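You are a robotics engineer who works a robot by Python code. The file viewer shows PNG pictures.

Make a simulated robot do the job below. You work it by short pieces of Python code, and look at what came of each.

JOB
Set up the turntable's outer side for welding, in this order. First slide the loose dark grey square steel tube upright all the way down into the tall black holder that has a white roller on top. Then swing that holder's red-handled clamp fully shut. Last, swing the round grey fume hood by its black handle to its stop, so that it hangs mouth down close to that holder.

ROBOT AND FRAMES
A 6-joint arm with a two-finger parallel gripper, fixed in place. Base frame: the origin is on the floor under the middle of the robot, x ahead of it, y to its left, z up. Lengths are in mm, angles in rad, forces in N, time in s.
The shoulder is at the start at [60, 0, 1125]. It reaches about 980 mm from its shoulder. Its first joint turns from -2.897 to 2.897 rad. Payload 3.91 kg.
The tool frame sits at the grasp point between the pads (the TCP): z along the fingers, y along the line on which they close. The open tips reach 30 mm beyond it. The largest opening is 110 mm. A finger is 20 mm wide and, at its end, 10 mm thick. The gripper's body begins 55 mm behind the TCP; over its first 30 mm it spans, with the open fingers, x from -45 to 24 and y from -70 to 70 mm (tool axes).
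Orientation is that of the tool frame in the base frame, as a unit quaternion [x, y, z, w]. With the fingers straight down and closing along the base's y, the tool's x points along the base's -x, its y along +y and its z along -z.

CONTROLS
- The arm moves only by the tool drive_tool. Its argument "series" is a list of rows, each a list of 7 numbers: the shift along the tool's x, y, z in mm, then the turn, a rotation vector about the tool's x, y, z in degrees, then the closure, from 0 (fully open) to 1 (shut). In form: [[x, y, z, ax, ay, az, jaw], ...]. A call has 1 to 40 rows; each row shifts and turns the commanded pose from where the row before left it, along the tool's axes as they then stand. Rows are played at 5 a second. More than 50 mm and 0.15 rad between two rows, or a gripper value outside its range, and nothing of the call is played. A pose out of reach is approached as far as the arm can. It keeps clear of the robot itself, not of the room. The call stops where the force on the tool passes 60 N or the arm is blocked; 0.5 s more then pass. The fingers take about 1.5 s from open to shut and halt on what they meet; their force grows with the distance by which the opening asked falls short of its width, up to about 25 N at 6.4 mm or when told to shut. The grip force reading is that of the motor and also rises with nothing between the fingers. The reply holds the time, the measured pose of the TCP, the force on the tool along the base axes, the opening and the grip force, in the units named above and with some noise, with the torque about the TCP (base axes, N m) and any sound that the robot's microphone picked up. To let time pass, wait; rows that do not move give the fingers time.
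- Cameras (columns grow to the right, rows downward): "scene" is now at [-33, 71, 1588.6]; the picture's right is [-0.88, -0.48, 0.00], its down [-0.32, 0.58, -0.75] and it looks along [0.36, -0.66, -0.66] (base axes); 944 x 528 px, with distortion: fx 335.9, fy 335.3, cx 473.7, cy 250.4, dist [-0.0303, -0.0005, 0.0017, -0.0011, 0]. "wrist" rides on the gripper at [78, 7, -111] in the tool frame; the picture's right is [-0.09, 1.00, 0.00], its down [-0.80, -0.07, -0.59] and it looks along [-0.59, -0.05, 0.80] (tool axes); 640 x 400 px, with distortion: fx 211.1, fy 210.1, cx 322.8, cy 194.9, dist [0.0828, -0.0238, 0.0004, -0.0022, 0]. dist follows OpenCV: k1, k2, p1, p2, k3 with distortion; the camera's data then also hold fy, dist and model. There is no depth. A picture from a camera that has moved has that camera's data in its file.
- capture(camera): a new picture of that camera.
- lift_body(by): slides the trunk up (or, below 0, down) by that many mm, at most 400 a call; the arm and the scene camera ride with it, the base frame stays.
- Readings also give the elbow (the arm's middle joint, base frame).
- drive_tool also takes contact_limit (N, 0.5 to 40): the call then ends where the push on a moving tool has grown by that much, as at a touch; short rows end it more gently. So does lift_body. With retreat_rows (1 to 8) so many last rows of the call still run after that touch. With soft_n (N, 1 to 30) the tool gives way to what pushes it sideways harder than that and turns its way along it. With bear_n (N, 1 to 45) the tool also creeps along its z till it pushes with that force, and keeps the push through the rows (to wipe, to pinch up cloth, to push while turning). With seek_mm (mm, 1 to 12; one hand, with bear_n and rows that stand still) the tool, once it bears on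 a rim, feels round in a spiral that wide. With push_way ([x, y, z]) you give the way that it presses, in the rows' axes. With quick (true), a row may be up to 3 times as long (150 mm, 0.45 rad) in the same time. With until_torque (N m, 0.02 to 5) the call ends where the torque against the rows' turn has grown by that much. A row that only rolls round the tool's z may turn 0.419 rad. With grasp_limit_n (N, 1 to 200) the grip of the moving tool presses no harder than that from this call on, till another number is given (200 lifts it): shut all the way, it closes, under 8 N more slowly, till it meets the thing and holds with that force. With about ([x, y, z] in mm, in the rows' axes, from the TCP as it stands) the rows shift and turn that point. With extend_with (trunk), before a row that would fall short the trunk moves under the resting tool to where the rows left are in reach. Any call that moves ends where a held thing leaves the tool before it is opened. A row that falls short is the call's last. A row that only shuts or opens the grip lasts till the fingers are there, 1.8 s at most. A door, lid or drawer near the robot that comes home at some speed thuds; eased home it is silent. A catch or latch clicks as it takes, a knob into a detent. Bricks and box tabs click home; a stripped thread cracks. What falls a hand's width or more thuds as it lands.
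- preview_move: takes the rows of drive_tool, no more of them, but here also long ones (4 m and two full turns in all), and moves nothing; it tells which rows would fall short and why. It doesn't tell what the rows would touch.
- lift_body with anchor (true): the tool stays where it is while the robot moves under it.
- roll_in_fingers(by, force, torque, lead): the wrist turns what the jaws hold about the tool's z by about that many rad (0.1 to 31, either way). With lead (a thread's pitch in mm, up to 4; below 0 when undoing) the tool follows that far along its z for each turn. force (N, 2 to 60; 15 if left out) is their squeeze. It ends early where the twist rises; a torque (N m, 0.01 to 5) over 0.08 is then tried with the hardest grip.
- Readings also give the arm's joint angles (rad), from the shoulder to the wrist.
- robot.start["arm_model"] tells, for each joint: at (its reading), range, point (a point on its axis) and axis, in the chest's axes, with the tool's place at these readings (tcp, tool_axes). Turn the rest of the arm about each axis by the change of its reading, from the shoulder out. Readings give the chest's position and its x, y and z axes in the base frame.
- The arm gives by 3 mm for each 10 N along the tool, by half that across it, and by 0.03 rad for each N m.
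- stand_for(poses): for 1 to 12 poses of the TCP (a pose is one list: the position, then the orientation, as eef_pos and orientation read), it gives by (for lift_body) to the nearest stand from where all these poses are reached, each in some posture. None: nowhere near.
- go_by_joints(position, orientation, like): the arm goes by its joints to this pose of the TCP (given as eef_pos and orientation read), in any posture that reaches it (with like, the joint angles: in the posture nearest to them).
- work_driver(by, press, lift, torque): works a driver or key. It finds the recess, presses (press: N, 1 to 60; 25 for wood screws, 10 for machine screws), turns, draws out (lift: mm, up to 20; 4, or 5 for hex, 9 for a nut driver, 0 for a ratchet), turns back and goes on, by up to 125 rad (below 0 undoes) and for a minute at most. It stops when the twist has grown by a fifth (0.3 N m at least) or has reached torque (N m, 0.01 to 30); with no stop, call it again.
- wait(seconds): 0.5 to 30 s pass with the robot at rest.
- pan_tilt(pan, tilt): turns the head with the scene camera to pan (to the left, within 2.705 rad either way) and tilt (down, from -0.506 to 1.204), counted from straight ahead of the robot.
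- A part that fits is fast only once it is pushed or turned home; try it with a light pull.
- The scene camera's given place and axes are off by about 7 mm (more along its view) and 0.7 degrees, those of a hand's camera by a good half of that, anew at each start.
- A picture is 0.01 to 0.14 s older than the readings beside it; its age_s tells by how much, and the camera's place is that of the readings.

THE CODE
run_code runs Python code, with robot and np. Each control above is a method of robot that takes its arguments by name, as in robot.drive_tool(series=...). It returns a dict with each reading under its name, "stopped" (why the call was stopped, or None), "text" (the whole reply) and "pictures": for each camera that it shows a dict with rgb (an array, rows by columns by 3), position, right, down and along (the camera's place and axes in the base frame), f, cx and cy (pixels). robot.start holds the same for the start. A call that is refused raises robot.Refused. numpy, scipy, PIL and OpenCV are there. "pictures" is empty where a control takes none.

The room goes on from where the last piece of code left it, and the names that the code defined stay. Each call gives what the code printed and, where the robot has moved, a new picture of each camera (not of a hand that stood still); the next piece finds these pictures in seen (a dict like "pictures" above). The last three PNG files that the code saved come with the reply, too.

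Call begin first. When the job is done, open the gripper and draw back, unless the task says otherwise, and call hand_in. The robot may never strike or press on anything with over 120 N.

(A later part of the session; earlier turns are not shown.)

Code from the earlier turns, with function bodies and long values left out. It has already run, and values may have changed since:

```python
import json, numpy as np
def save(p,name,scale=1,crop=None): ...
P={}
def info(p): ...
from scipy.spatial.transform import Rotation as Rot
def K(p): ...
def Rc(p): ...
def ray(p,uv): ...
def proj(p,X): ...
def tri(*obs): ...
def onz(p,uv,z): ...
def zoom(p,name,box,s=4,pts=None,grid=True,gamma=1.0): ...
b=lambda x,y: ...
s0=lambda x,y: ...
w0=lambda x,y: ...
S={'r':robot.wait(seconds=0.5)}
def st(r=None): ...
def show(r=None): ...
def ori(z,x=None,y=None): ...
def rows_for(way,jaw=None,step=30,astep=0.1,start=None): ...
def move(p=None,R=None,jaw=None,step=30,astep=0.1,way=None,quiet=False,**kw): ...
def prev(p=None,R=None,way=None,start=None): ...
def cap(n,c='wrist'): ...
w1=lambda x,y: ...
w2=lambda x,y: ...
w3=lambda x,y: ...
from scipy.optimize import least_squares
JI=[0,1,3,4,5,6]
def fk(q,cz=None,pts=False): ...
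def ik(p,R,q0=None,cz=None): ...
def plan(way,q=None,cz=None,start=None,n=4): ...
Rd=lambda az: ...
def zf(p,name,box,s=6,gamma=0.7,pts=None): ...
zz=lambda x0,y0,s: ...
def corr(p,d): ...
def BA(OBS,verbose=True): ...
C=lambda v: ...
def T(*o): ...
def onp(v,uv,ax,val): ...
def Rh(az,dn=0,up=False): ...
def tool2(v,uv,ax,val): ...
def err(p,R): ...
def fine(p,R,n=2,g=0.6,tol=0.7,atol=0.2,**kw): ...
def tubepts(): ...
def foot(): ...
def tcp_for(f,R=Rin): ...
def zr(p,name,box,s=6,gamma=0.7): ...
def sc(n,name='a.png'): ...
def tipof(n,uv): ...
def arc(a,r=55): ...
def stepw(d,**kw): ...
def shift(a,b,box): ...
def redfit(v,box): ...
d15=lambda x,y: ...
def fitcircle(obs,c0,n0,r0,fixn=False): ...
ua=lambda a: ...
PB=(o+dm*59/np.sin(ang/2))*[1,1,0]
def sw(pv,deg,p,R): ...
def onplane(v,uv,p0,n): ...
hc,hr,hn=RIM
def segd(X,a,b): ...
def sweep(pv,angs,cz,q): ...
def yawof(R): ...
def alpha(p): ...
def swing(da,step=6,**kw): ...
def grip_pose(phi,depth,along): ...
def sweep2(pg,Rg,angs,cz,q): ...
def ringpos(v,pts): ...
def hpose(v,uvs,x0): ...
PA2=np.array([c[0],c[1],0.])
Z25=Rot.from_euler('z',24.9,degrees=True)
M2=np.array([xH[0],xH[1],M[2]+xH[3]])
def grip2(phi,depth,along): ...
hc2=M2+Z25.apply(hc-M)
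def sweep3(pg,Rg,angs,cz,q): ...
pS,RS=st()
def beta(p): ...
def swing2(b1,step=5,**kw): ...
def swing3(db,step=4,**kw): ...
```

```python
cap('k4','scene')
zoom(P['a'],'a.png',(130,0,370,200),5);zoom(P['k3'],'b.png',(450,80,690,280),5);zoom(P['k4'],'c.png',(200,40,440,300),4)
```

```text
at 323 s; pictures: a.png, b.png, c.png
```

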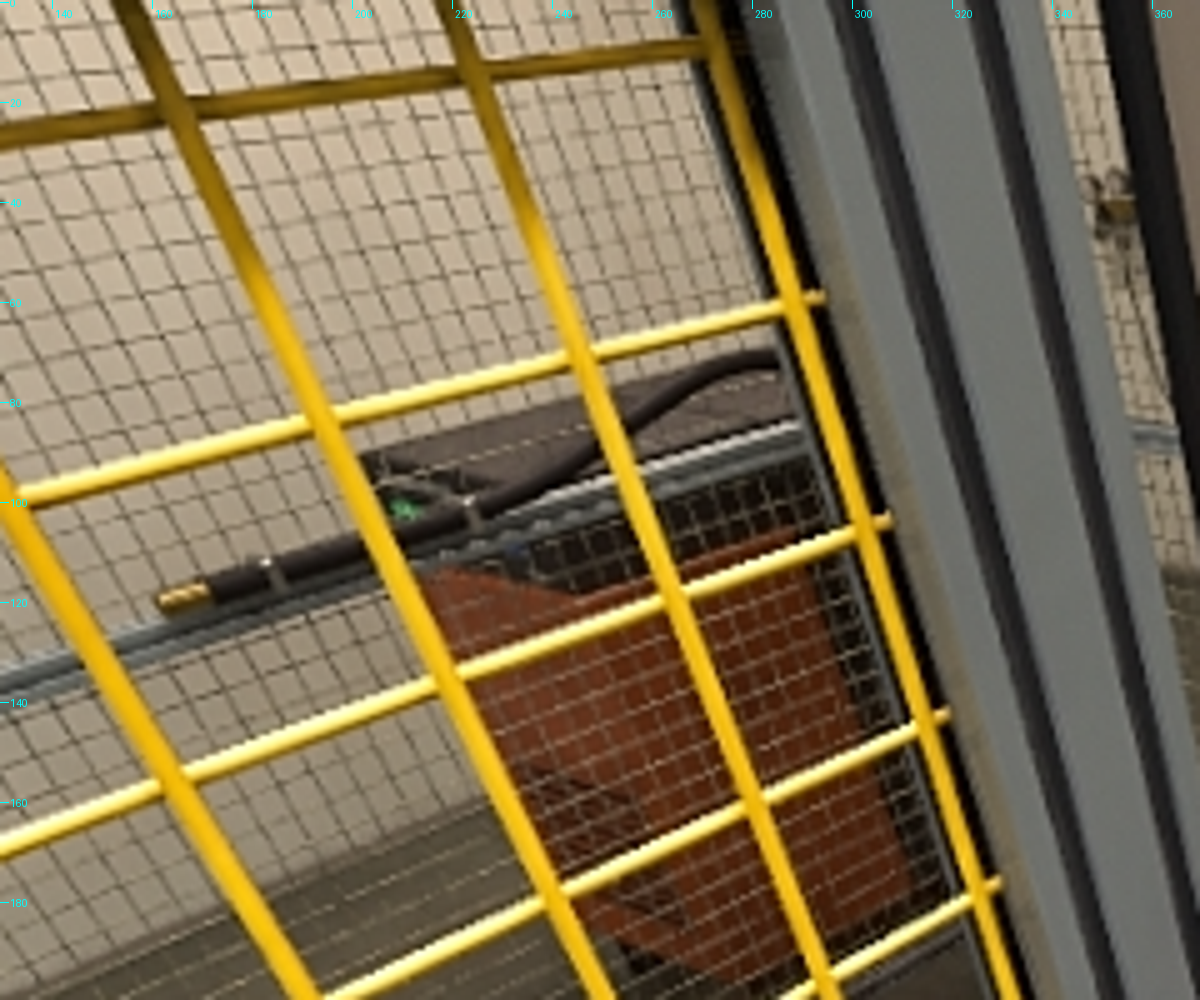

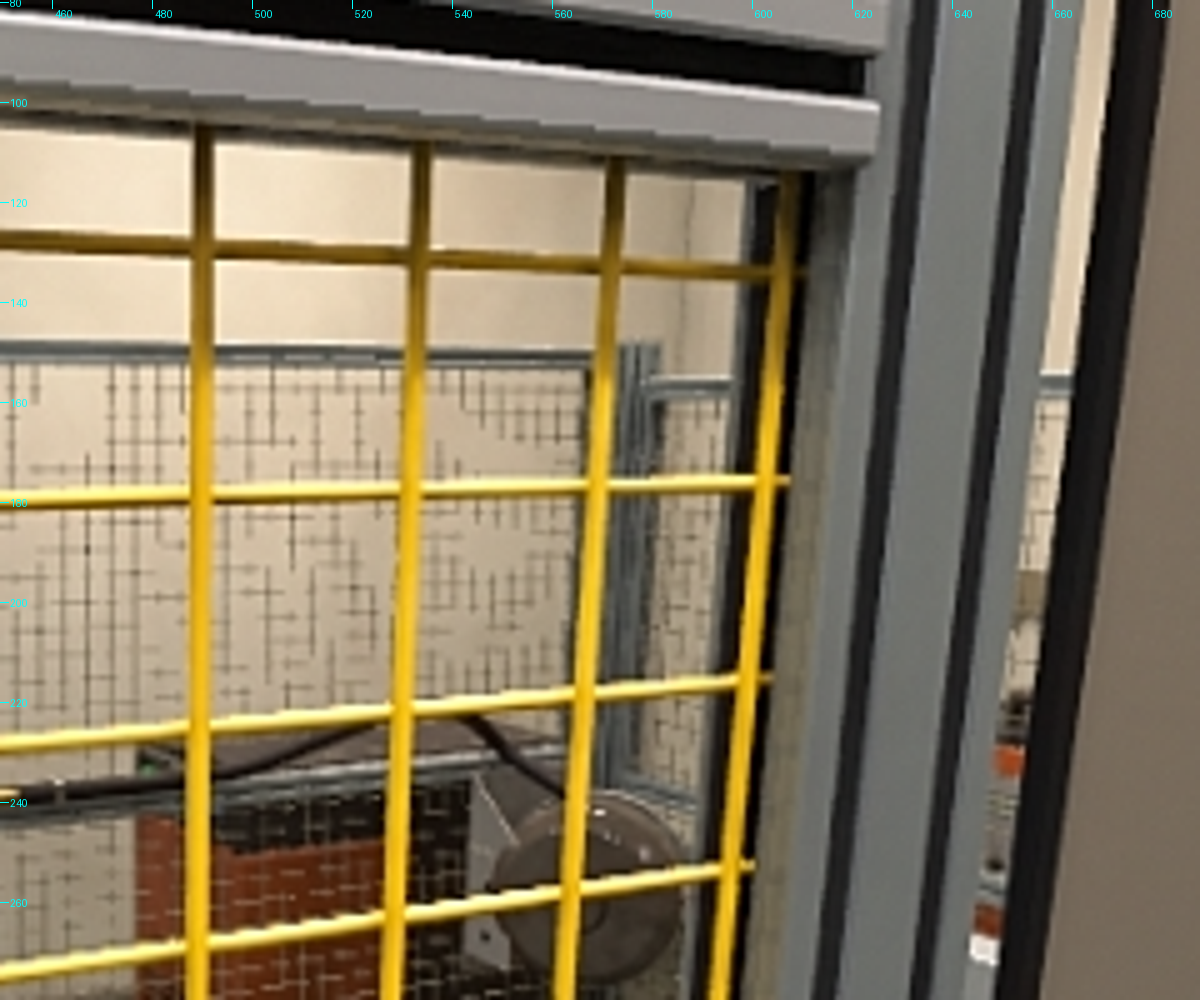

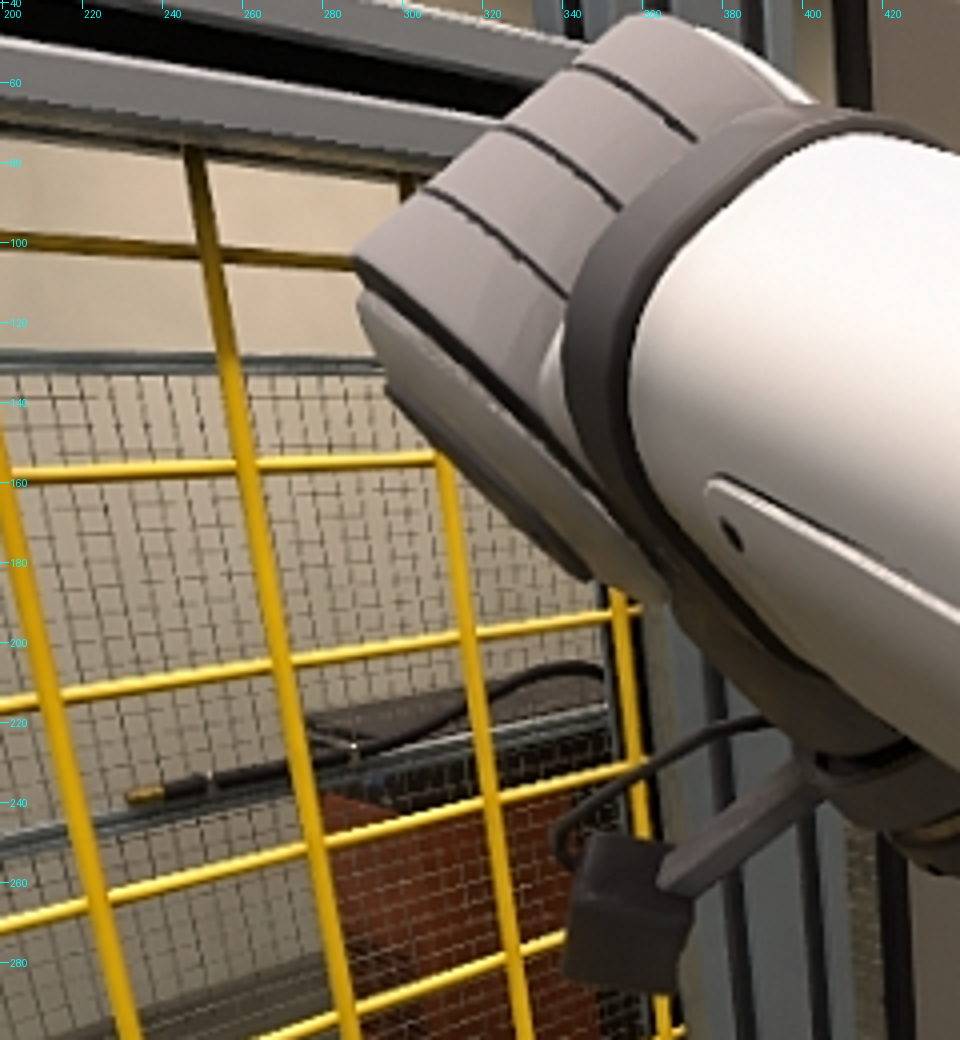

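```python
za=zz(130,0,5);zb=zz(450,80,5)
for qa,qb in [((712,45),(783,272)),((474,74),(612,266)),((175,110),(418,257)),((793,305),(766,483)),((582,358),(598,486)),((322,420),(411,489)),((450,680),(402,710))]:
    print(T(('a',za(*qa)),('k3',zb(*qb))))
sweep3(pS,RS,[46,47,48,49,50,51,52],1031,np.array(S['r']['joint angles']))
```

```text
(array([ 213.4,  492.4, 1571.2]), [[1.0, 0.9], [-0.5, -0.7]])
(array([ 174.8,  494.6, 1570.7]), [[1.0, 0.8], [-0.5, -0.6]])
(array([ 134.5,  496.4, 1570.5]), [[1.1, 0.8], [-0.5, -0.6]])
(array([ 215.6,  494.5, 1532.3]), [[1.0, 0.9], [-0.6, -0.8]])
(array([ 175.5,  495.5, 1531.7]), [[0.8, 0.6], [-0.4, -0.5]])
(array([ 134.8,  496.2, 1531.5]), [[0.9, 0.6], [-0.4, -0.5]])
(array([ 136.3,  498.3, 1491.7]), [[0.5, 0.3], [-0.3, -0.3]])
46 [ 276.  343. 1396.] [-1.33  0.06  1.27 -0.72  1.89  1.92] 0.0 el [  75.   59. 1428.] wr [ 158.  399. 1554.] cam [ 178.  427. 1436.] hood [362. 280.] clr 176 192
47 [ 266.  352. 1396.] [-1.36  0.07  1.26 -0.72  1.9   1.93] 0.0 el [  74.   64. 1428.] wr [ 147.  406. 1554.] cam [ 166.  435. 1436.] hood [353. 290.] clr 174 190
48 [ 256.  361. 1396.] [-1.39  0.08  1.24 -0.72  1.9   1.94] 0.0 el [  73.   69. 1427.] wr [ 136.  413. 1554.] cam [ 155.  442. 1436.] hood [344. 301.] clr 171 189
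49 [ 245.  370. 1396.] [-1.42  0.1   1.23 -0.72  1.92  1.95] 0.0 el [  72.   75. 1426.] wr [ 125.  420. 1554.] cam [ 143.  449. 1436.] hood [334. 311.] clr 169 187
50 [ 235.  379. 1396.] [-1.45  0.11  1.21 -0.72  1.92  1.95] 0.0 el [  70.   80. 1425.] wr [ 114.  427. 1554.] cam [ 131.  456. 1436.] hood [325. 322.] clr 166 185
51 [ 224.  387. 1396.] [-1.47  0.12  1.19 -0.72  1.93  1.96] 0.0 el [  68.   86. 1424.] wr [ 102.  433. 1554.] cam [ 119.  463. 1436.] hood [315. 332.] clr 164 184
52 [ 213.  395. 1396.] [-1.5   0.14  1.17 -0.72  1.94  1.96] 0.0 el [  66.   92. 1422.] wr [  90.  439. 1554.] cam [ 107.  469. 1436.] hood [305. 342.] clr 162 182
at 323 s; pictures: none, as the robot has not moved
```

```python
for i in range(3):
    r=swing3(1.15,step=3,contact_limit=10)
    if r['stopped'] or np.linalg.norm(r['wrist_force'])>14:break
```

```text
beta 46.86 p [ 264.6  347.4 1395.9] rad 780.0 Ft -1.2 Fr -3.6 Fz -0.5 T [0.13, -0.25, 0.18] open 18.9  []
beta 48.04 p [ 254.1  359.8 1396.1] rad 782.3 Ft -2.1 Fr -1.6 Fz -0.5 T [0.23, 0.15, 0.34] open 18.9  []
beta 49.2 p [ 240.1  367.8 1395. ] rad 779.4 Ft -3.1 Fr -3.8 Fz -0.1 T [0.21, -0.28, 0.12] open 18.9  []
at 327 s; pictures: scene, wrist
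```

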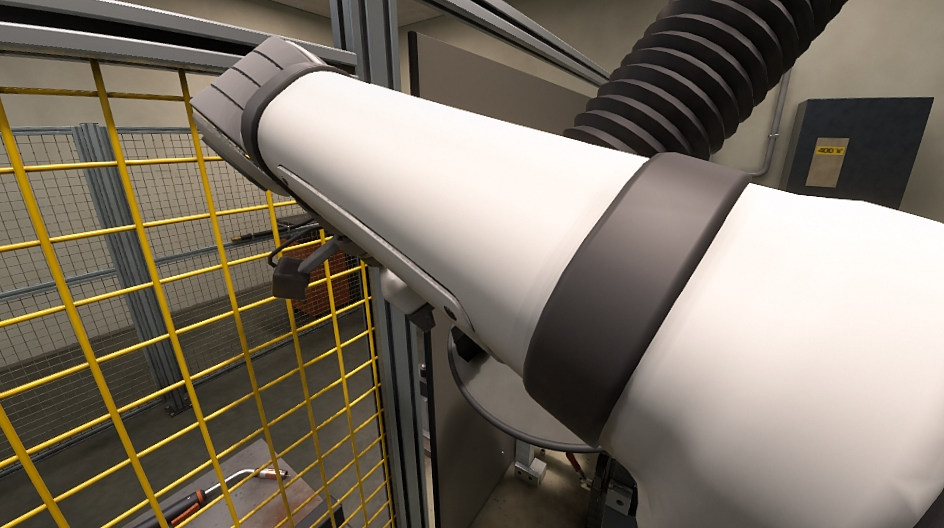

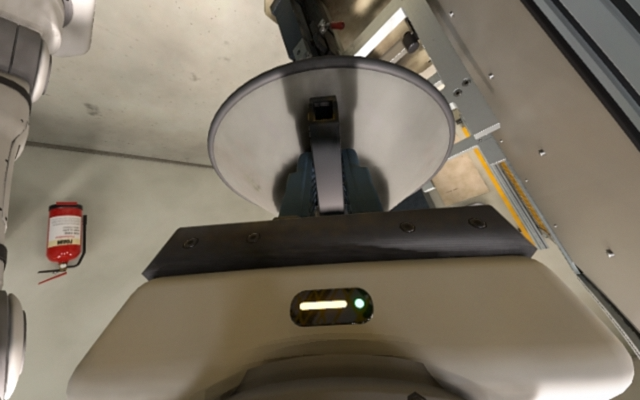

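```python
p,R=st();g=p+R.apply([0,0,16]);Zy=Rot.from_euler('z',8,degrees=True)
move(g+Zy.apply(p-g),Zy*R,astep=0.02,grasp_limit_n=16,contact_limit=12)
RS0=RS;RS=Zy*RS
def wristinfo():
    p,R,L=fk(S['r']['joint angles'],None,True);print('  wrist',L[4].round(),'cam',(st()[0]+st()[1].apply([78,7,-111])).round());return L[4]
wristinfo()
for i in range(4):
    r=swing3(0.6,step=2,contact_limit=9);w=wristinfo()
    if r['stopped'] or r['Ft']<-7 or w[1]>420:break
```

```text
{'stopped': None, 'eef_pos': [241.1, 368.2, 1395.3], 'orientation': [0.293, 0.895, 0.009, 0.337], 'wrist_force': [-3.7, -2.5, 1.0], 'ft_torque': [0.02, 0.23, -0.7], 'opening': 21.5, 'grasp_force': 16.9, 'joint angles': [-1.433, 0.056, 0.0, 1.272, -0.709, 1.855, 1.873], 'elbow': [69.6, 60.6, 1430.5]} 1031.4
  >> ["joints allow a turn about the tool's z of: [1.047, -4.712]"]
  wrist [ 116.  406. 1554.] cam [ 130.  435. 1436.]
beta 49.74 p [ 234.2  372.  1395.4] rad 778.8 Ft -1.1 Fr -2.9 Fz 0.0 T [-0.02, 0.07, -0.53] open 22.8  []
  wrist [ 106.  402. 1554.] cam [ 120.  434. 1436.]
beta 50.34 p [ 227.6  377.  1396.8] rad 778.6 Ft -2.1 Fr -3.2 Fz 0.7 T [0.22, 0.23, -0.42] open 22.8  []
  wrist [ 101.  407. 1554.] cam [ 113.  438. 1437.]
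beta 50.89 p [ 221.7  381.6 1395.7] rad 778.5 Ft -2.0 Fr -0.5 Fz 2.6 T [0.12, 0.05, -0.3] open 22.5  []
  wrist [  95.  410. 1554.] cam [ 107.  442. 1436.]
beta 51.63 p [ 214.3  388.4 1396. ] rad 779.4 Ft -2.1 Fr -3.3 Fz 0.1 T [-0.06, 0.11, -0.38] open 22.3  []
  wrist [  88.  415. 1556.] cam [  99.  447. 1437.]
at 335 s; pictures: scene, wrist
```

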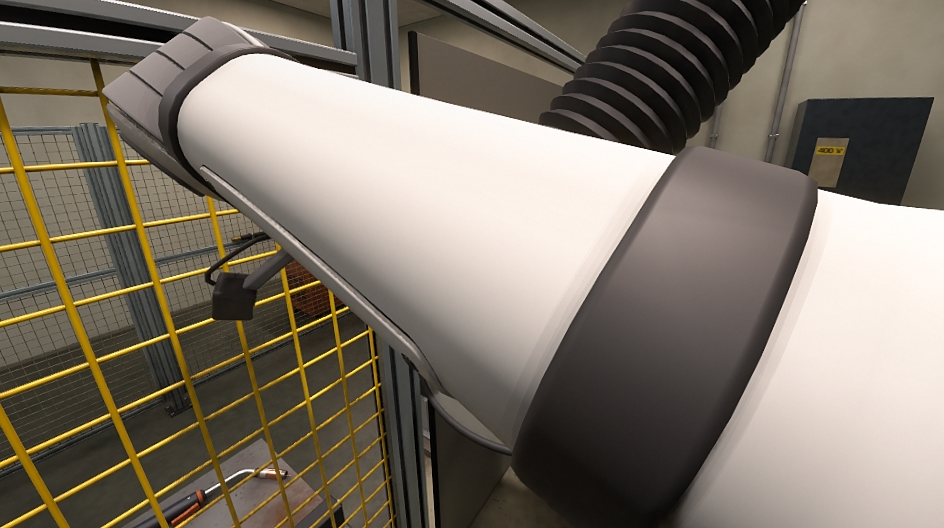

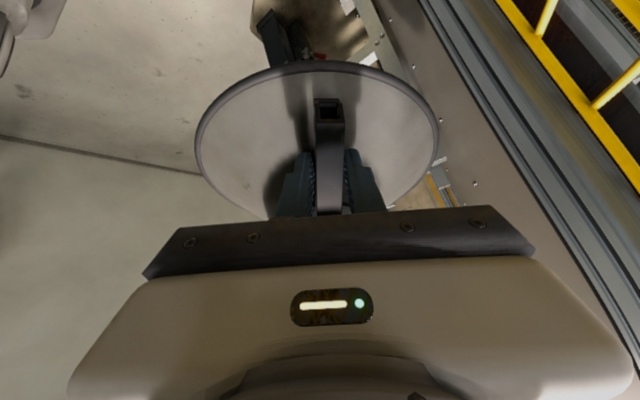

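```python
cap('wK');zoom(C('wK'),'a.png',(180,0,640,260),3,gamma=.7)
zoom(C('wI'),'b.png',(200,30,460,230),4,gamma=.7)
robot.pan_tilt(pan=-1.5,tilt=-0.5);cap('k5','scene');save(P['k5'],'c.png',1.5)
```

```text
at 337 s; pictures: scene, wrist, a.png, b.png, c.png
```

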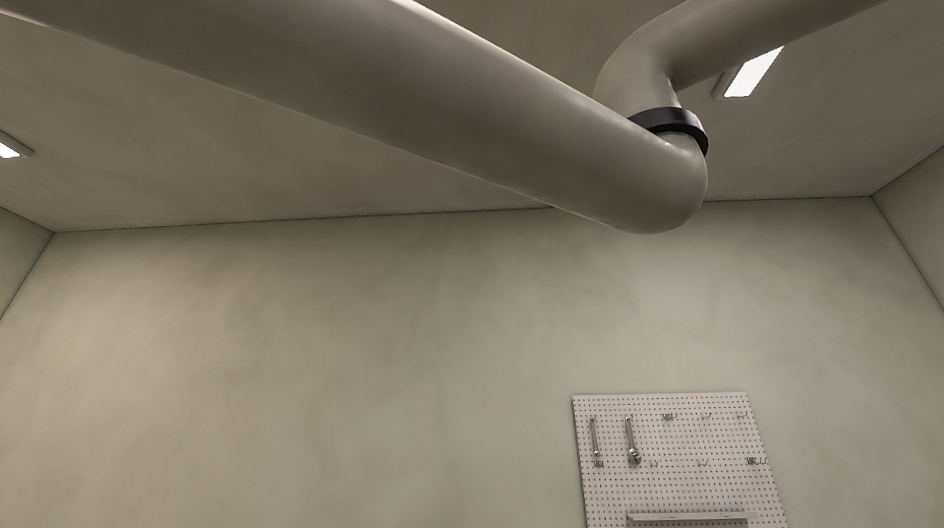

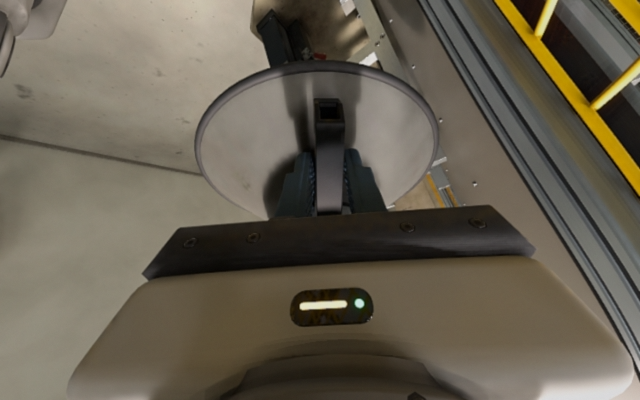

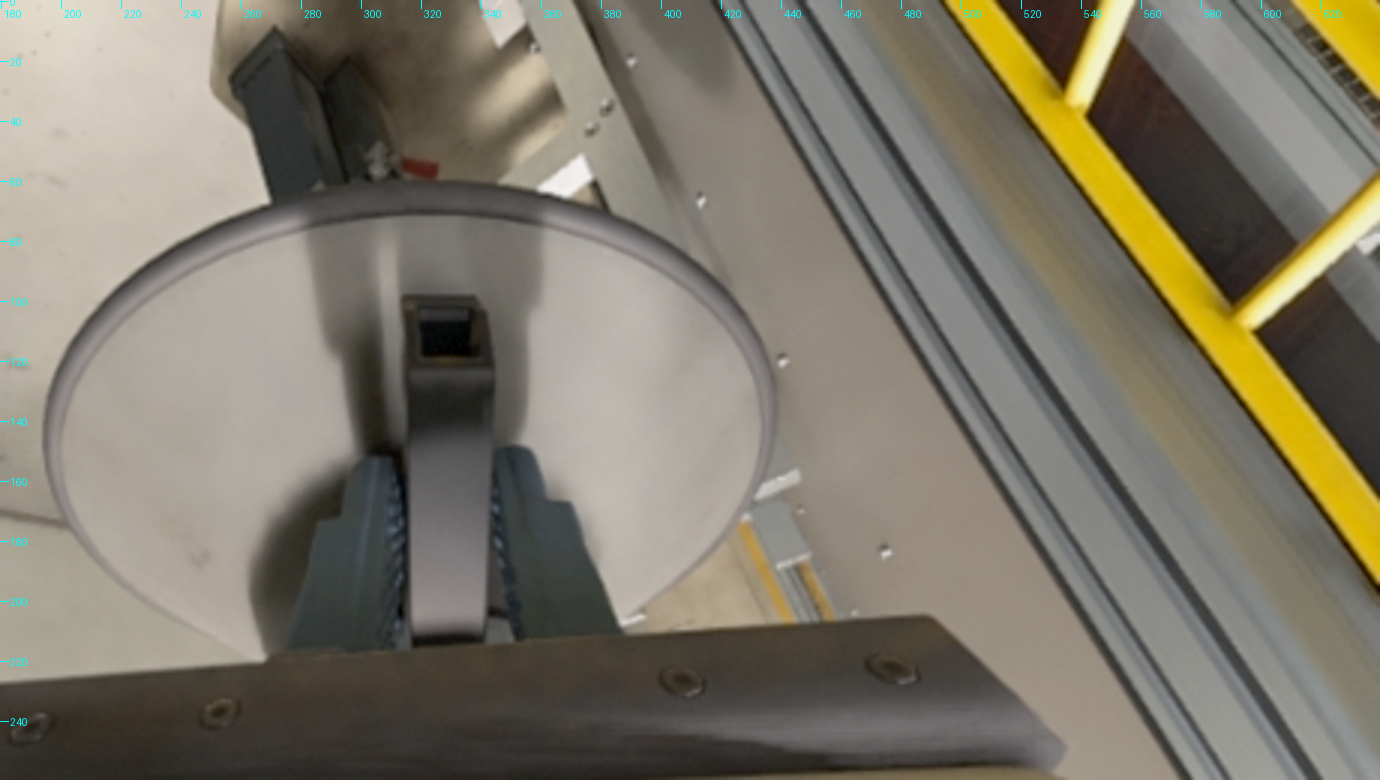

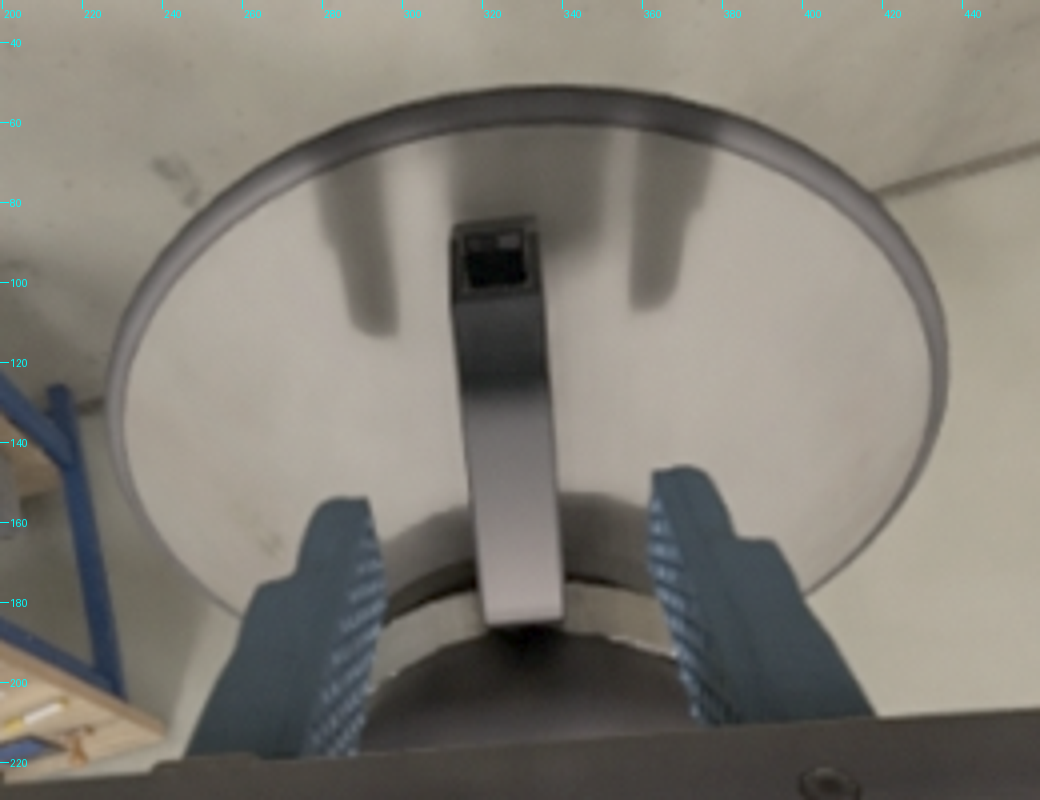

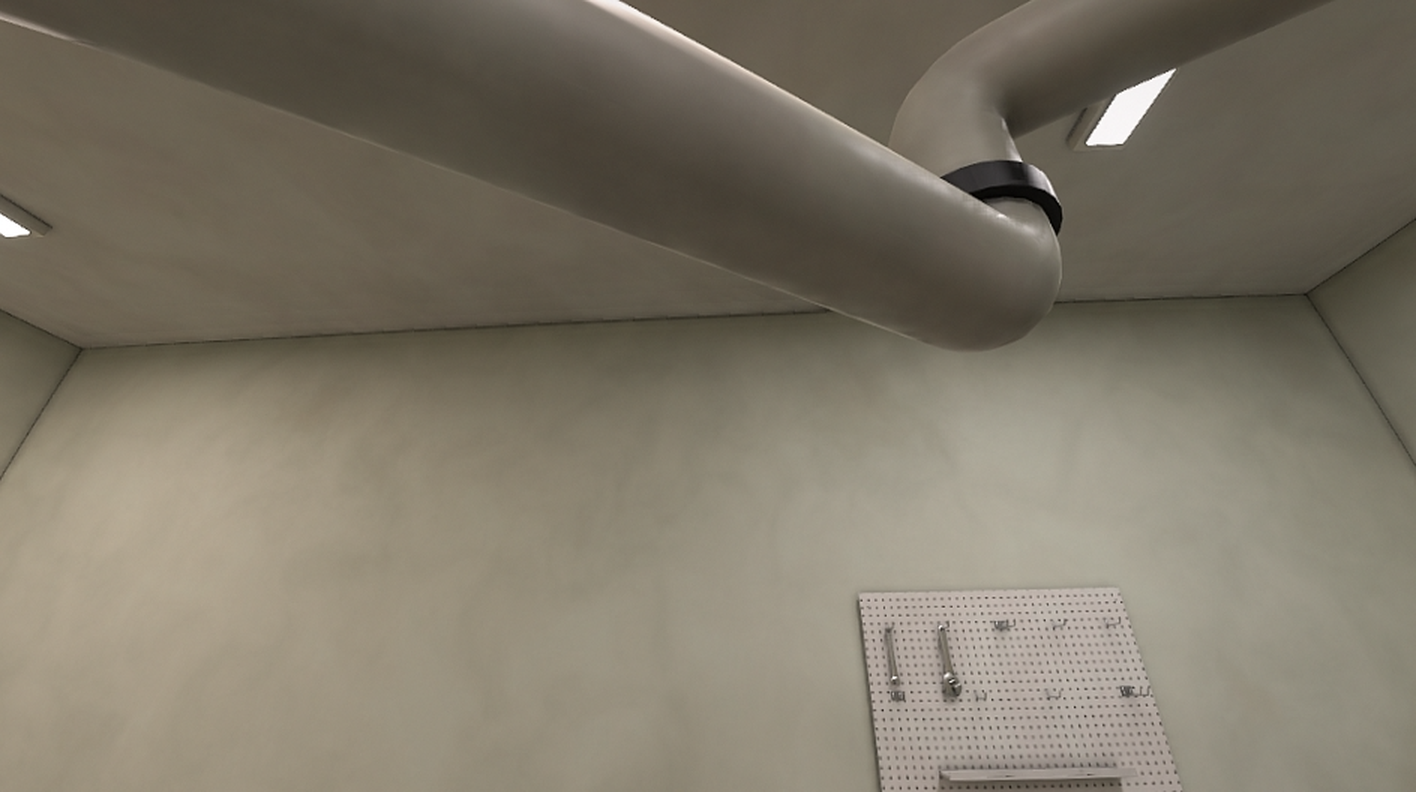

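```python
X=np.array([onz(P['k5'],d15(*q),1889.4)[:2] for q in[(975,192),(1000,183),(1025,185),(1050,196),(1062,216),(1060,232)]])
s=least_squares(lambda c:np.linalg.norm(X-c,axis=1)-59.1,[-260,-233]);print('ring',s.x.round(1),s.fun.round(1))
zi=zz(200,30,4)
ob=[('wI',[np.array(zi(*q)) for q in[(560,105),(750,138),(880,235),(938,365),(900,490),(330,148),(175,260),(115,400),(150,520)]]),
    ('wH',[np.array(q,float) for q in[(196,73),(230,82),(300,78),(360,71),(420,57),(444,45),(420,40),(330,47),(240,58)]])]
rc,rr,rn=fitcircle(ob,hc2,Z25.apply(hn),125)
# current hood pose from the handle
kz=zz(180,0,3)
xK=hpose('wK',np.array([kz(*q) for q in[(401,295),(478,295),(407,366),(494,367),(411,635),(485,634)]]),[215,385,76,0])
Zk=Rot.from_euler('z',xK[2]-24.9,degrees=True);Mk=np.array([xK[0],xK[1],M2[2]])
print('rim centre now',(Mk+Zk.apply(rc-M2)).round(1),Zk.apply(rn).round(3))
def vline(*o):
    A=[];b_=[]
    for v,uv in o:
        o_,d=ray(C(v),uv);n=np.array([-d[1],d[0]]);n/=np.linalg.norm(n);A.append(n);b_.append(n@o_[:2])
    return np.linalg.lstsq(np.array(A),np.array(b_),rcond=None)[0].round(1)
print('post far edge',vline(('wK',kz(950,400)),('k3',zb(1010,600)),('a',za(1125,400))))
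print('post near edge',vline(('wK',kz(1090,340)),('k3',zb(835,600)),('a',za(880,400))))
print('mesh wire',vline(('wK',kz(1240,318)),('k3',zb(757,600)),('a',za(822,400))))
```

```text
ring [-260.  -233.4] [-1.2  2.1  0.1 -1.3 -0.4  0.9]
c [ 541.8 -322.2 1345.2] r 126.0 n [-0.224  0.215  0.951] rms 0.59
[230.7 384.   76.9  -5.9] [ 1.1  0.5 -1.4  0.4  1.3 -0.1 -1.3 -2.1  1.   1.5 -0.4  1.3 -2.9]
rim centre now [ 320.5  333.8 1345.2] [-0.307 -0.044  0.951]
post far edge [279.3 486.2]
post near edge [224.7 487.3]
mesh wire [218.2 497.8]
at 337 s; pictures: none, as the robot has not moved
```

```python
robot.pan_tilt(pan=1.15,tilt=0.25)
for i in range(4):
    r=swing3(0.4,step=1.5,contact_limit=7);w=wristinfo()
    if r['stopped'] or r['Ft']<-6 or w[1]>426:break
```

```text
beta 51.69 p [ 213.4  388.5 1395.9] rad 778.9 Ft -1.4 Fr -3.3 Fz 0.0 T [-0.01, 0.09, -0.29] open 22.3  []
  wrist [  87.  417. 1555.] cam [  98.  447. 1437.]
beta 51.79 p [ 213.   390.3 1396.9] rad 780.1 Ft -1.2 Fr -3.0 Fz -0.6 T [-0.12, 0.09, -0.5] open 22.3  []
  wrist [  85.  417. 1554.] cam [  98.  449. 1438.]
beta 51.8 p [ 212.9  390.4 1396.9] rad 780.1 Ft -1.0 Fr -2.1 Fz 0.2 T [-0.11, 0.08, -0.49] open 22.3  []
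  wrist [  85.  417. 1554.] cam [  97.  449. 1438.]
beta 51.9 p [ 211.6  390.8 1395.4] rad 779.7 Ft -2.0 Fr -2.0 Fz 1.2 T [-0.12, 0.06, -0.47] open 22.3  []
  wrist [  85.  417. 1555.] cam [  96.  449. 1436.]
at 344 s; pictures: scene, wrist
```

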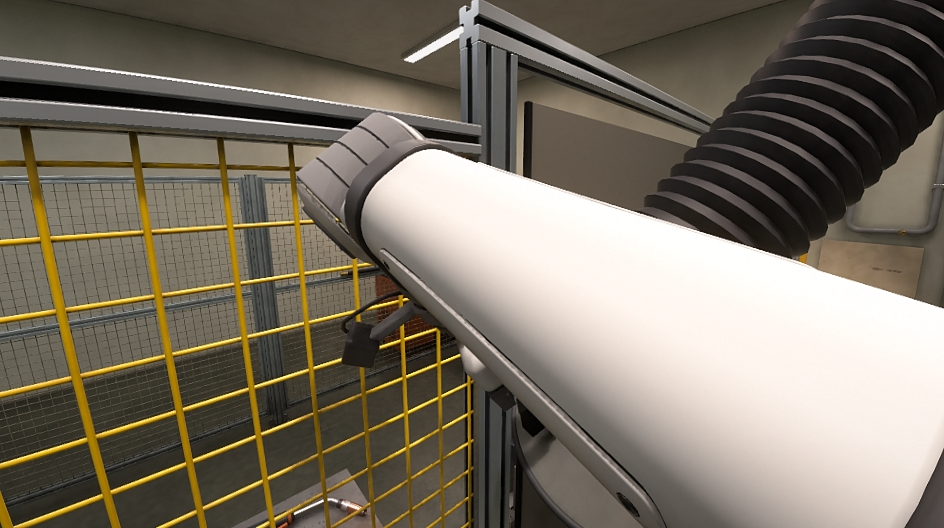

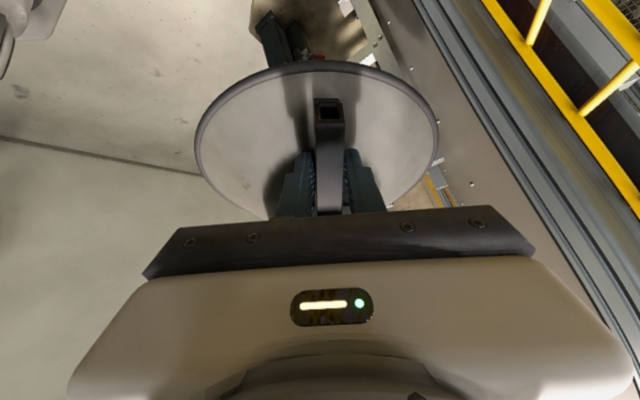

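```python
print(S['r']['text'])
cap('k6','scene');zoom(P['k6'],'a.png',(260,80,520,400),3)
p,R=st()
print(robot.preview_move(series=rows_for([sw(PA2,1.5,p,R)],step=5))['text'])
```

```text
time_s: 343.9
eef_pos: [211.6, 390.8, 1395.4]
orientation: [0.259, 0.905, 0.024, 0.336]
wrist_force: [0.4, -2.8, 1.2]
ft_torque: [-0.12, 0.06, -0.47]
opening: 22.3
grasp_force: 14.7
joint angles: [-1.511, 0.077, 0.0, 1.246, -0.712, 1.855, 1.874]
elbow: [62.0, 68.7, 1427.8]
joints allow a turn about the tool's z of: [1.047, -4.712]
trunk travel left (down, up): [-456.0, 154.0]
chest position: [-0.3, 0.3, 1031.5]
chest axes: [[1.0, 0.0, 0.0], [0.0, 1.0, 0.0003], [0.0, -0.0003, 1.0]]
head pan, tilt: [0.853, 0.166]
would fall short: row 2, 3 (row 2: the arm would meet the robot's body; short by 4.0 mm and 0.0 rad; another posture of the arm reaches the last pose; with extend_with the robot looks for a place from which the rows are in reach)
at 344 s; pictures: scene, wrist, a.png
```

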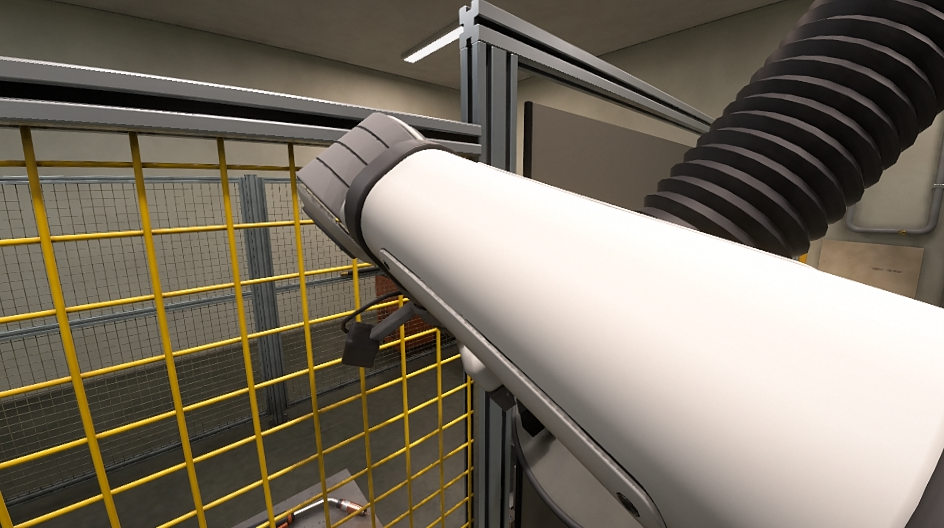

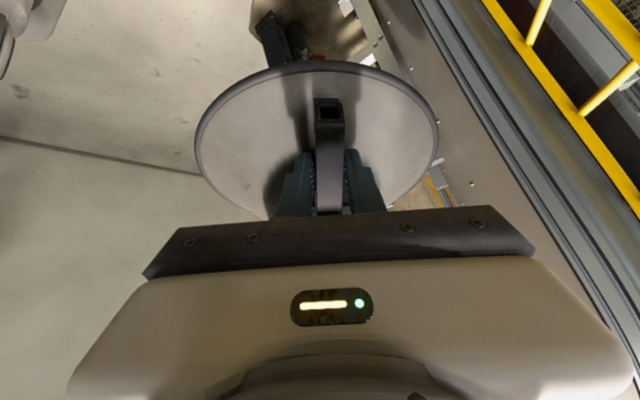

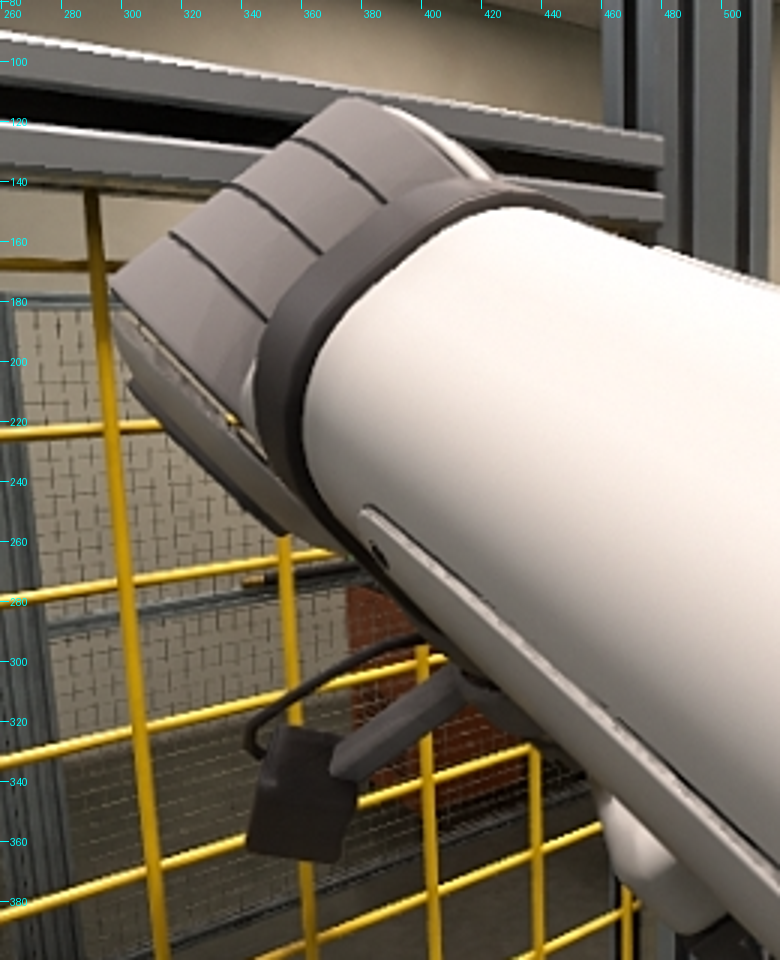

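```python
r=robot.pan_tilt(pan=-1.5,tilt=-0.4);st(robot.wait(seconds=.5));show();print(beta(st()[0]))
for i in range(3):
    if beta(st()[0])>53.0: break
    r=swing3(0.45,step=1.5,contact_limit=7);w=wristinfo()
    if r['stopped'] or r['Ft']<-6 or w[1]>426:break
```

```text
{'stopped': None, 'eef_pos': [210.5, 390.6, 1395.4], 'orientation': [0.259, 0.905, 0.024, 0.337], 'wrist_force': [-1.3, -2.7, -0.3], 'ft_torque': [-0.15, 0.04, -0.47], 'opening': 22.3, 'grasp_force': 15.5, 'joint angles': [-1.513, 0.079, 0.0, 1.246, -0.712, 1.855, 1.876], 'elbow': [65.8, 67.8, 1424.4]} 1031.4
  >> ['mean force: [-1.44, -3.64, 0.06]']
51.95150485405274
beta 52.29 p [ 206.6  393.1 1395.5] rad 778.5 Ft -2.2 Fr -6.1 Fz 0.0 T [-0.18, 0.08, -0.41] open 22.3  []
  wrist [  79.  420. 1554.] cam [  91.  451. 1436.]
beta 52.92 p [ 200.4  399.  1396.4] rad 779.6 Ft -1.9 Fr -0.4 Fz 0.6 T [0.01, 0.13, -0.44] open 22.3  []
  wrist [  73.  422. 1553.] cam [  84.  456. 1437.]
beta 53.3 p [ 195.6  401.2 1395.5] rad 778.5 Ft -1.7 Fr -1.9 Fz -2.5 T [0.01, 0.19, -0.61] open 22.6  []
  wrist [  68.  424. 1553.] cam [  78.  456. 1436.]
at 351 s; pictures: scene, wrist
```

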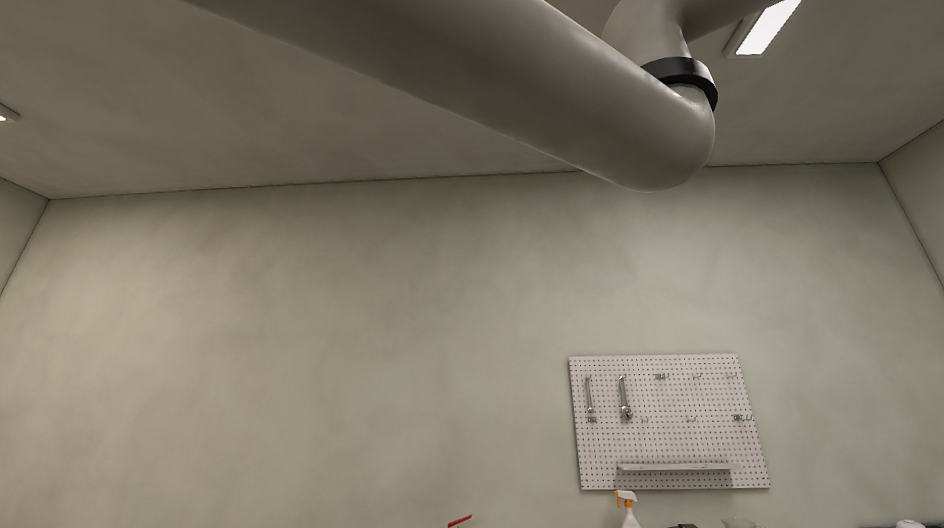

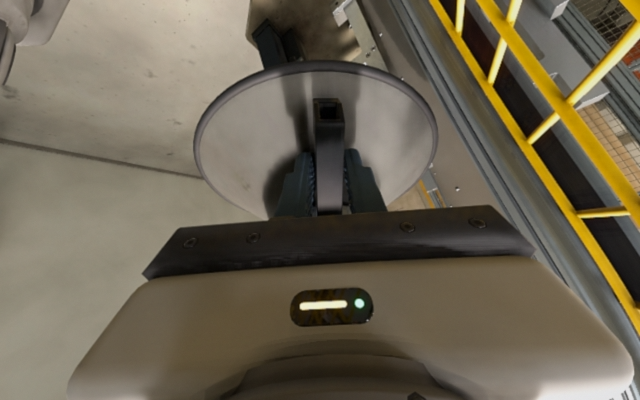

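```python
Zd=lambda a:Rot.from_euler('z',a,degrees=True)
PA2=np.array([-260,-233.,0]);L1=PA2-PB
pN,RN=st();A2N=68.4
def cfg(a1,a2):
    pa=PB+Zd(a1-10).apply(L1);Z=Zd(a1-10+a2-A2N);return pa+Z.apply(pN-PA2),Z*RN
def invcfg(p):
    s=least_squares(lambda x:(cfg(*x)[0]-p)[:2],[10,68]);return s.x.round(2)
hcN=pN+Zd(78.5-24.9).apply(rc-M2)+Zd(78.5-24.9).apply(M2-pS)
print(hcN)
def hood(a1,a2):
    pa=PB+Zd(a1-10).apply(L1);return pa+Zd(a1-10+a2-A2N).apply(hcN-PA2)
for c_ in [(10,58.7),(10,68.4),(8,68.4),(8,71),(6,71),(6,74),(4,74),(4,77),(2,77),(2,80),(0,80)]:
    p,R=cfg(*c_);q,e=ik(p,R);L=fk(q,None,True)[2]
    print(c_,p.round(),'hood',hood(*c_).round(),'wr',L[4].round(),'el',L[2].round(),q[JI].round(2),e)
prev(way=[cfg(*c_) for c_ in [(8,68.4),(8,71),(6,71),(6,74),(4,74),(4,77),(2,77),(2,80)]])
```

```text
[ 289.58888354  351.78949601 1344.9095568 ]
(10, 58.7) [ 296.  315. 1396.] hood [ 380.  251. 1345.] wr [ 173.  359. 1553.] el [  68.   24. 1432.] [-1.27 -0.03  1.37 -0.71  1.77  1.81] 0.0
(10, 68.4) [ 196.  401. 1396.] hood [ 290.  352. 1345.] wr [  67.  424. 1553.] el [  61.   74. 1426.] [-1.56  0.09  1.23 -0.72  1.86  1.89] 0.0
(8, 68.4) [ 201.  359. 1396.] hood [ 293.  306. 1345.] wr [  73.  386. 1553.] el [  61.   35. 1431.] [-1.54 -0.01  1.34 -0.72  1.86  1.91] 0.0
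(8, 71) [ 173.  380. 1395.] hood [ 267.  331. 1345.] wr [  44.  401. 1553.] el [  58.   50. 1429.] [-1.61  0.03  1.3  -0.72  1.88  1.93] 0.0
(6, 71) [ 177.  338. 1396.] hood [ 270.  287. 1345.] wr [  49.  364. 1553.] el [  60.   12. 1432.] [-1.6  -0.06  1.4  -0.72  1.89  1.96] 0.0
(6, 74) [ 144.  362. 1396.] hood [ 239.  315. 1345.] wr [  14.  381. 1553.] el [  56.   32. 1431.] [-1.69 -0.01  1.35 -0.72  1.92  1.98] 0.0
(4, 74) [ 148.  321. 1396.] hood [ 242.  271. 1345.] wr [  19.  345. 1553.] el [  61.   -5. 1432.] [-1.69 -0.11  1.45 -0.71  1.94  2.01] 0.0
(4, 77) [ 115.  345. 1396.] hood [ 211.  300. 1345.] wr [ -15.  361. 1553.] el [  57.   17. 1432.] [-1.78 -0.05  1.39 -0.71  1.96  2.04] 0.0
(2, 77) [ 118.  305. 1395.] hood [ 213.  257. 1345.] wr [ -11.  326. 1553.] el [  64.  -18. 1432.] [-1.78 -0.14  1.48 -0.71  1.99  2.07] 0.0
(2, 80) [  84.  328. 1396.] hood [ 181.  284. 1345.] wr [ -46.  342. 1553.] el [  58.    6. 1432.] [-1.87 -0.08  1.42 -0.7   2.01  2.1 ] 0.0
(0, 80) [  87.  289. 1396.] hood [ 183.  243. 1345.] wr [ -39.  303. 1551.] el [  70.  -32. 1431.] [-1.89 -0.18  1.52 -0.69  2.01  2.14] 7.3
would fall short: row 6, 7, 8 (row 6: the arm would meet the robot's body; short by 37.0 mm and 0.052 rad; the last pose is in reach with the trunk moved by 50.0 mm; with extend_with the robot looks for a place from which the rows are in reach)
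at 351 s; pictures: scene, wrist
```

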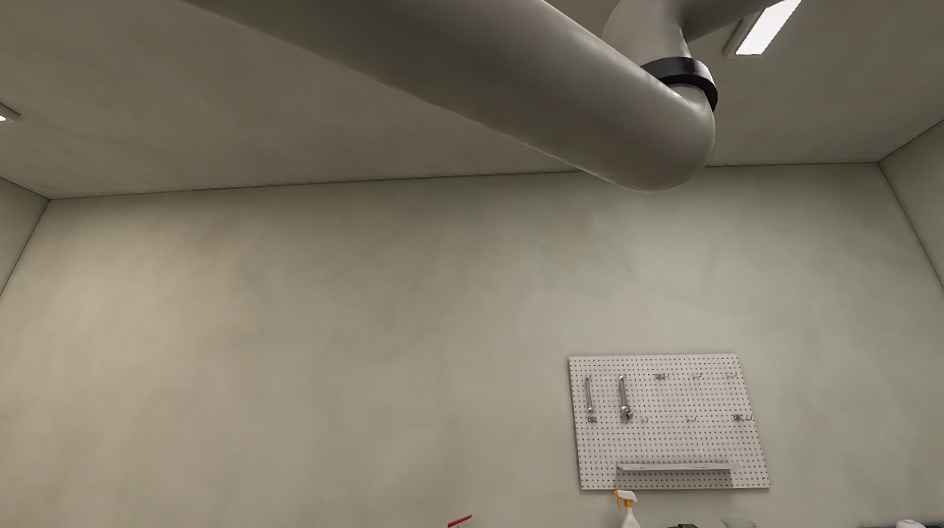

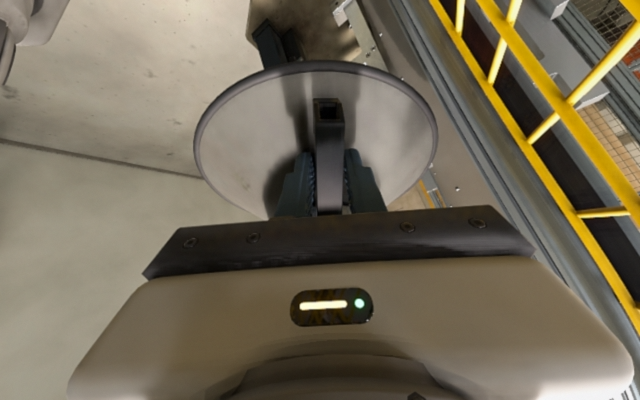

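```python
def goc(a1,a2,step=3,**kw):
    c0=invcfg(st()[0]);n=max(1,int(max(abs(a1-c0[0])*2,abs(a2-c0[1]))/0.75))
    r=move(way=[cfg(*(c0+(np.array([a1,a2])-c0)*(i+1)/n)) for i in range(n)],step=step,quiet=True,**kw)
    p,R=st();c=invcfg(p);F=np.array(r['wrist_force'])
    pa=PB+Zd(c[0]-10).apply(L1);r['t2']=np.cross(p-pa,F)[2]/1000+r['ft_torque'][2];r['t1']=np.cross(p-PB,F)[2]/1000+r['ft_torque'][2]
    print('cfg',c,'p',p,'F',F,'tau rear/front %.1f %.1f'%(r['t1'],r['t2']),'open',r['opening'],(r['stopped'] or '')[:40],[l for l in r['text'].split('\n') if 'heard' in l or 'reach' in l]);return r
r=goc(8,68.4,contact_limit=10)
for a2 in [69.4,70.4,71.4]:
    if r['stopped'] or r['t2']<-5:break
    r=goc(8,a2,step=2,contact_limit=7)
wristinfo()
```

```text
cfg [ 8.23 68.14] p [ 203.4  361.4 1394.9] F [-2.   1.8 -3.3] tau rear/front 2.0 1.6 open 22.5  []
cfg [ 7.92 69.12] p [ 193.5  363.  1396.7] F [ 1.   2.7 -0.8] tau rear/front 2.8 0.3 open 22.5 stopped in row 8: the force on the tool  []
  wrist [  65.  388. 1555.] cam [  77.  420. 1438.]
at 357 s; pictures: scene, wrist
```

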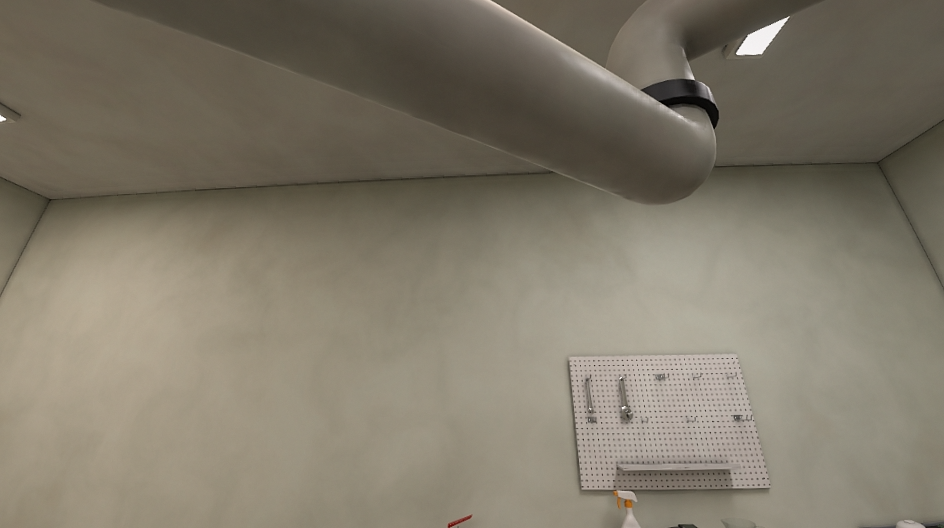

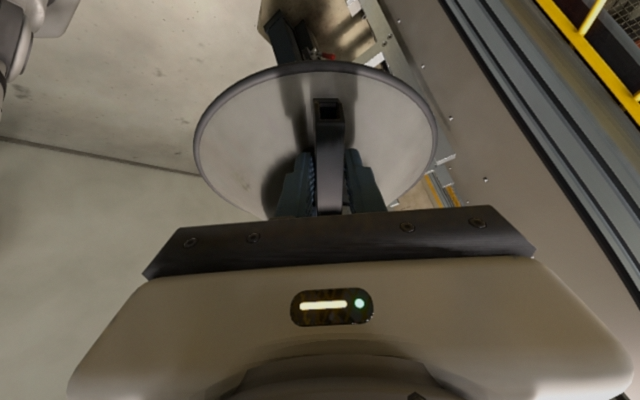

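```python
import re
def meanF(r):
    m=re.search(r'mean force: (\[.*?\])',r['text']);return np.array(json.loads(m.group(1))) if m else np.array(r['wrist_force'])
def probe(da1,da2):
    p,R=st();c=invcfg(p);p0,R0=cfg(*c);p1,R1=cfg(c[0]+da1,c[1]+da2)
    row=list(R.inv().apply(p1-p0))+list(np.degrees((R0.inv()*R1).as_rotvec()))+[S['jaw']]
    r=robot.drive_tool(series=[[float(v) for v in row]]+[[0,0,0,0,0,0,S['jaw']]]*3);st(r)
    p,R=st();c=invcfg(p);F=meanF(r);pa=PB+Zd(c[0]-10).apply(L1)
    r['t2']=np.cross(p-pa,F)[2]/1000+r['ft_torque'][2];r['t1']=np.cross(p-PB,F)[2]/1000+r['ft_torque'][2];r['F']=F
    print('cfg',c,'p',p,'F',F,'tau rear/front %.1f %.1f'%(r['t1'],r['t2']),'open',r['opening'],(r['stopped'] or '')[:40],[l for l in r['text'].split('\n') if 'heard' in l or 'reach' in l]);return r
for i in range(10):
    r=probe(0,0.2)
    if np.linalg.norm(r['F'])>10:break
```

```text
cfg [ 7.99 69.2 ] p [ 192.5  365.1 1395.6] F [ 1.86  0.57 -3.3 ] tau rear/front -0.1 -1.4 open 22.5  []
cfg [ 8.02 69.37] p [ 190.5  367.2 1396.1] F [ 2.14  0.73 -0.33] tau rear/front 0.3 -1.3 open 22.5  []
cfg [ 8.04 69.71] p [ 186.8  370.3 1396.1] F [ 1.74  0.61 -0.02] tau rear/front 0.1 -1.2 open 22.5  []
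cfg [ 8.01 69.98] p [ 183.9  371.9 1396.7] F [ 1.96  0.35 -0.8 ] tau rear/front -0.3 -1.5 open 22.5  []
cfg [ 7.89 70.21] p [ 181.6  371.4 1395.6] F [ 2.88  1.58 -3.11] tau rear/front 1.1 -1.5 open 22.5  []
cfg [ 7.99 70.31] p [ 180.3  374.2 1395.4] F [ 2.78  0.87 -3.18] tau rear/front 0.3 -1.7 open 22.5  []
cfg [ 7.96 70.43] p [ 179.   374.6 1395.8] F [ 2.78  0.56 -6.18] tau rear/front -0.2 -1.9 open 22.5  []
cfg [ 7.96 70.69] p [ 176.1  376.6 1396.2] F [ 2.48  1.14 -3.14] tau rear/front 0.6 -1.4 open 22.5  []
cfg [ 7.94 70.96] p [ 173.2  378.2 1395.6] F [ 2.36  1.72 -2.76] tau rear/front 1.3 -1.1 open 22.6  []
cfg [ 7.96 71.05] p [ 172.1  379.4 1396.5] F [ 3.59  2.28 -1.51] tau rear/front 1.8 -1.6 open 22.6  []
at 366 s; pictures: scene, wrist
```

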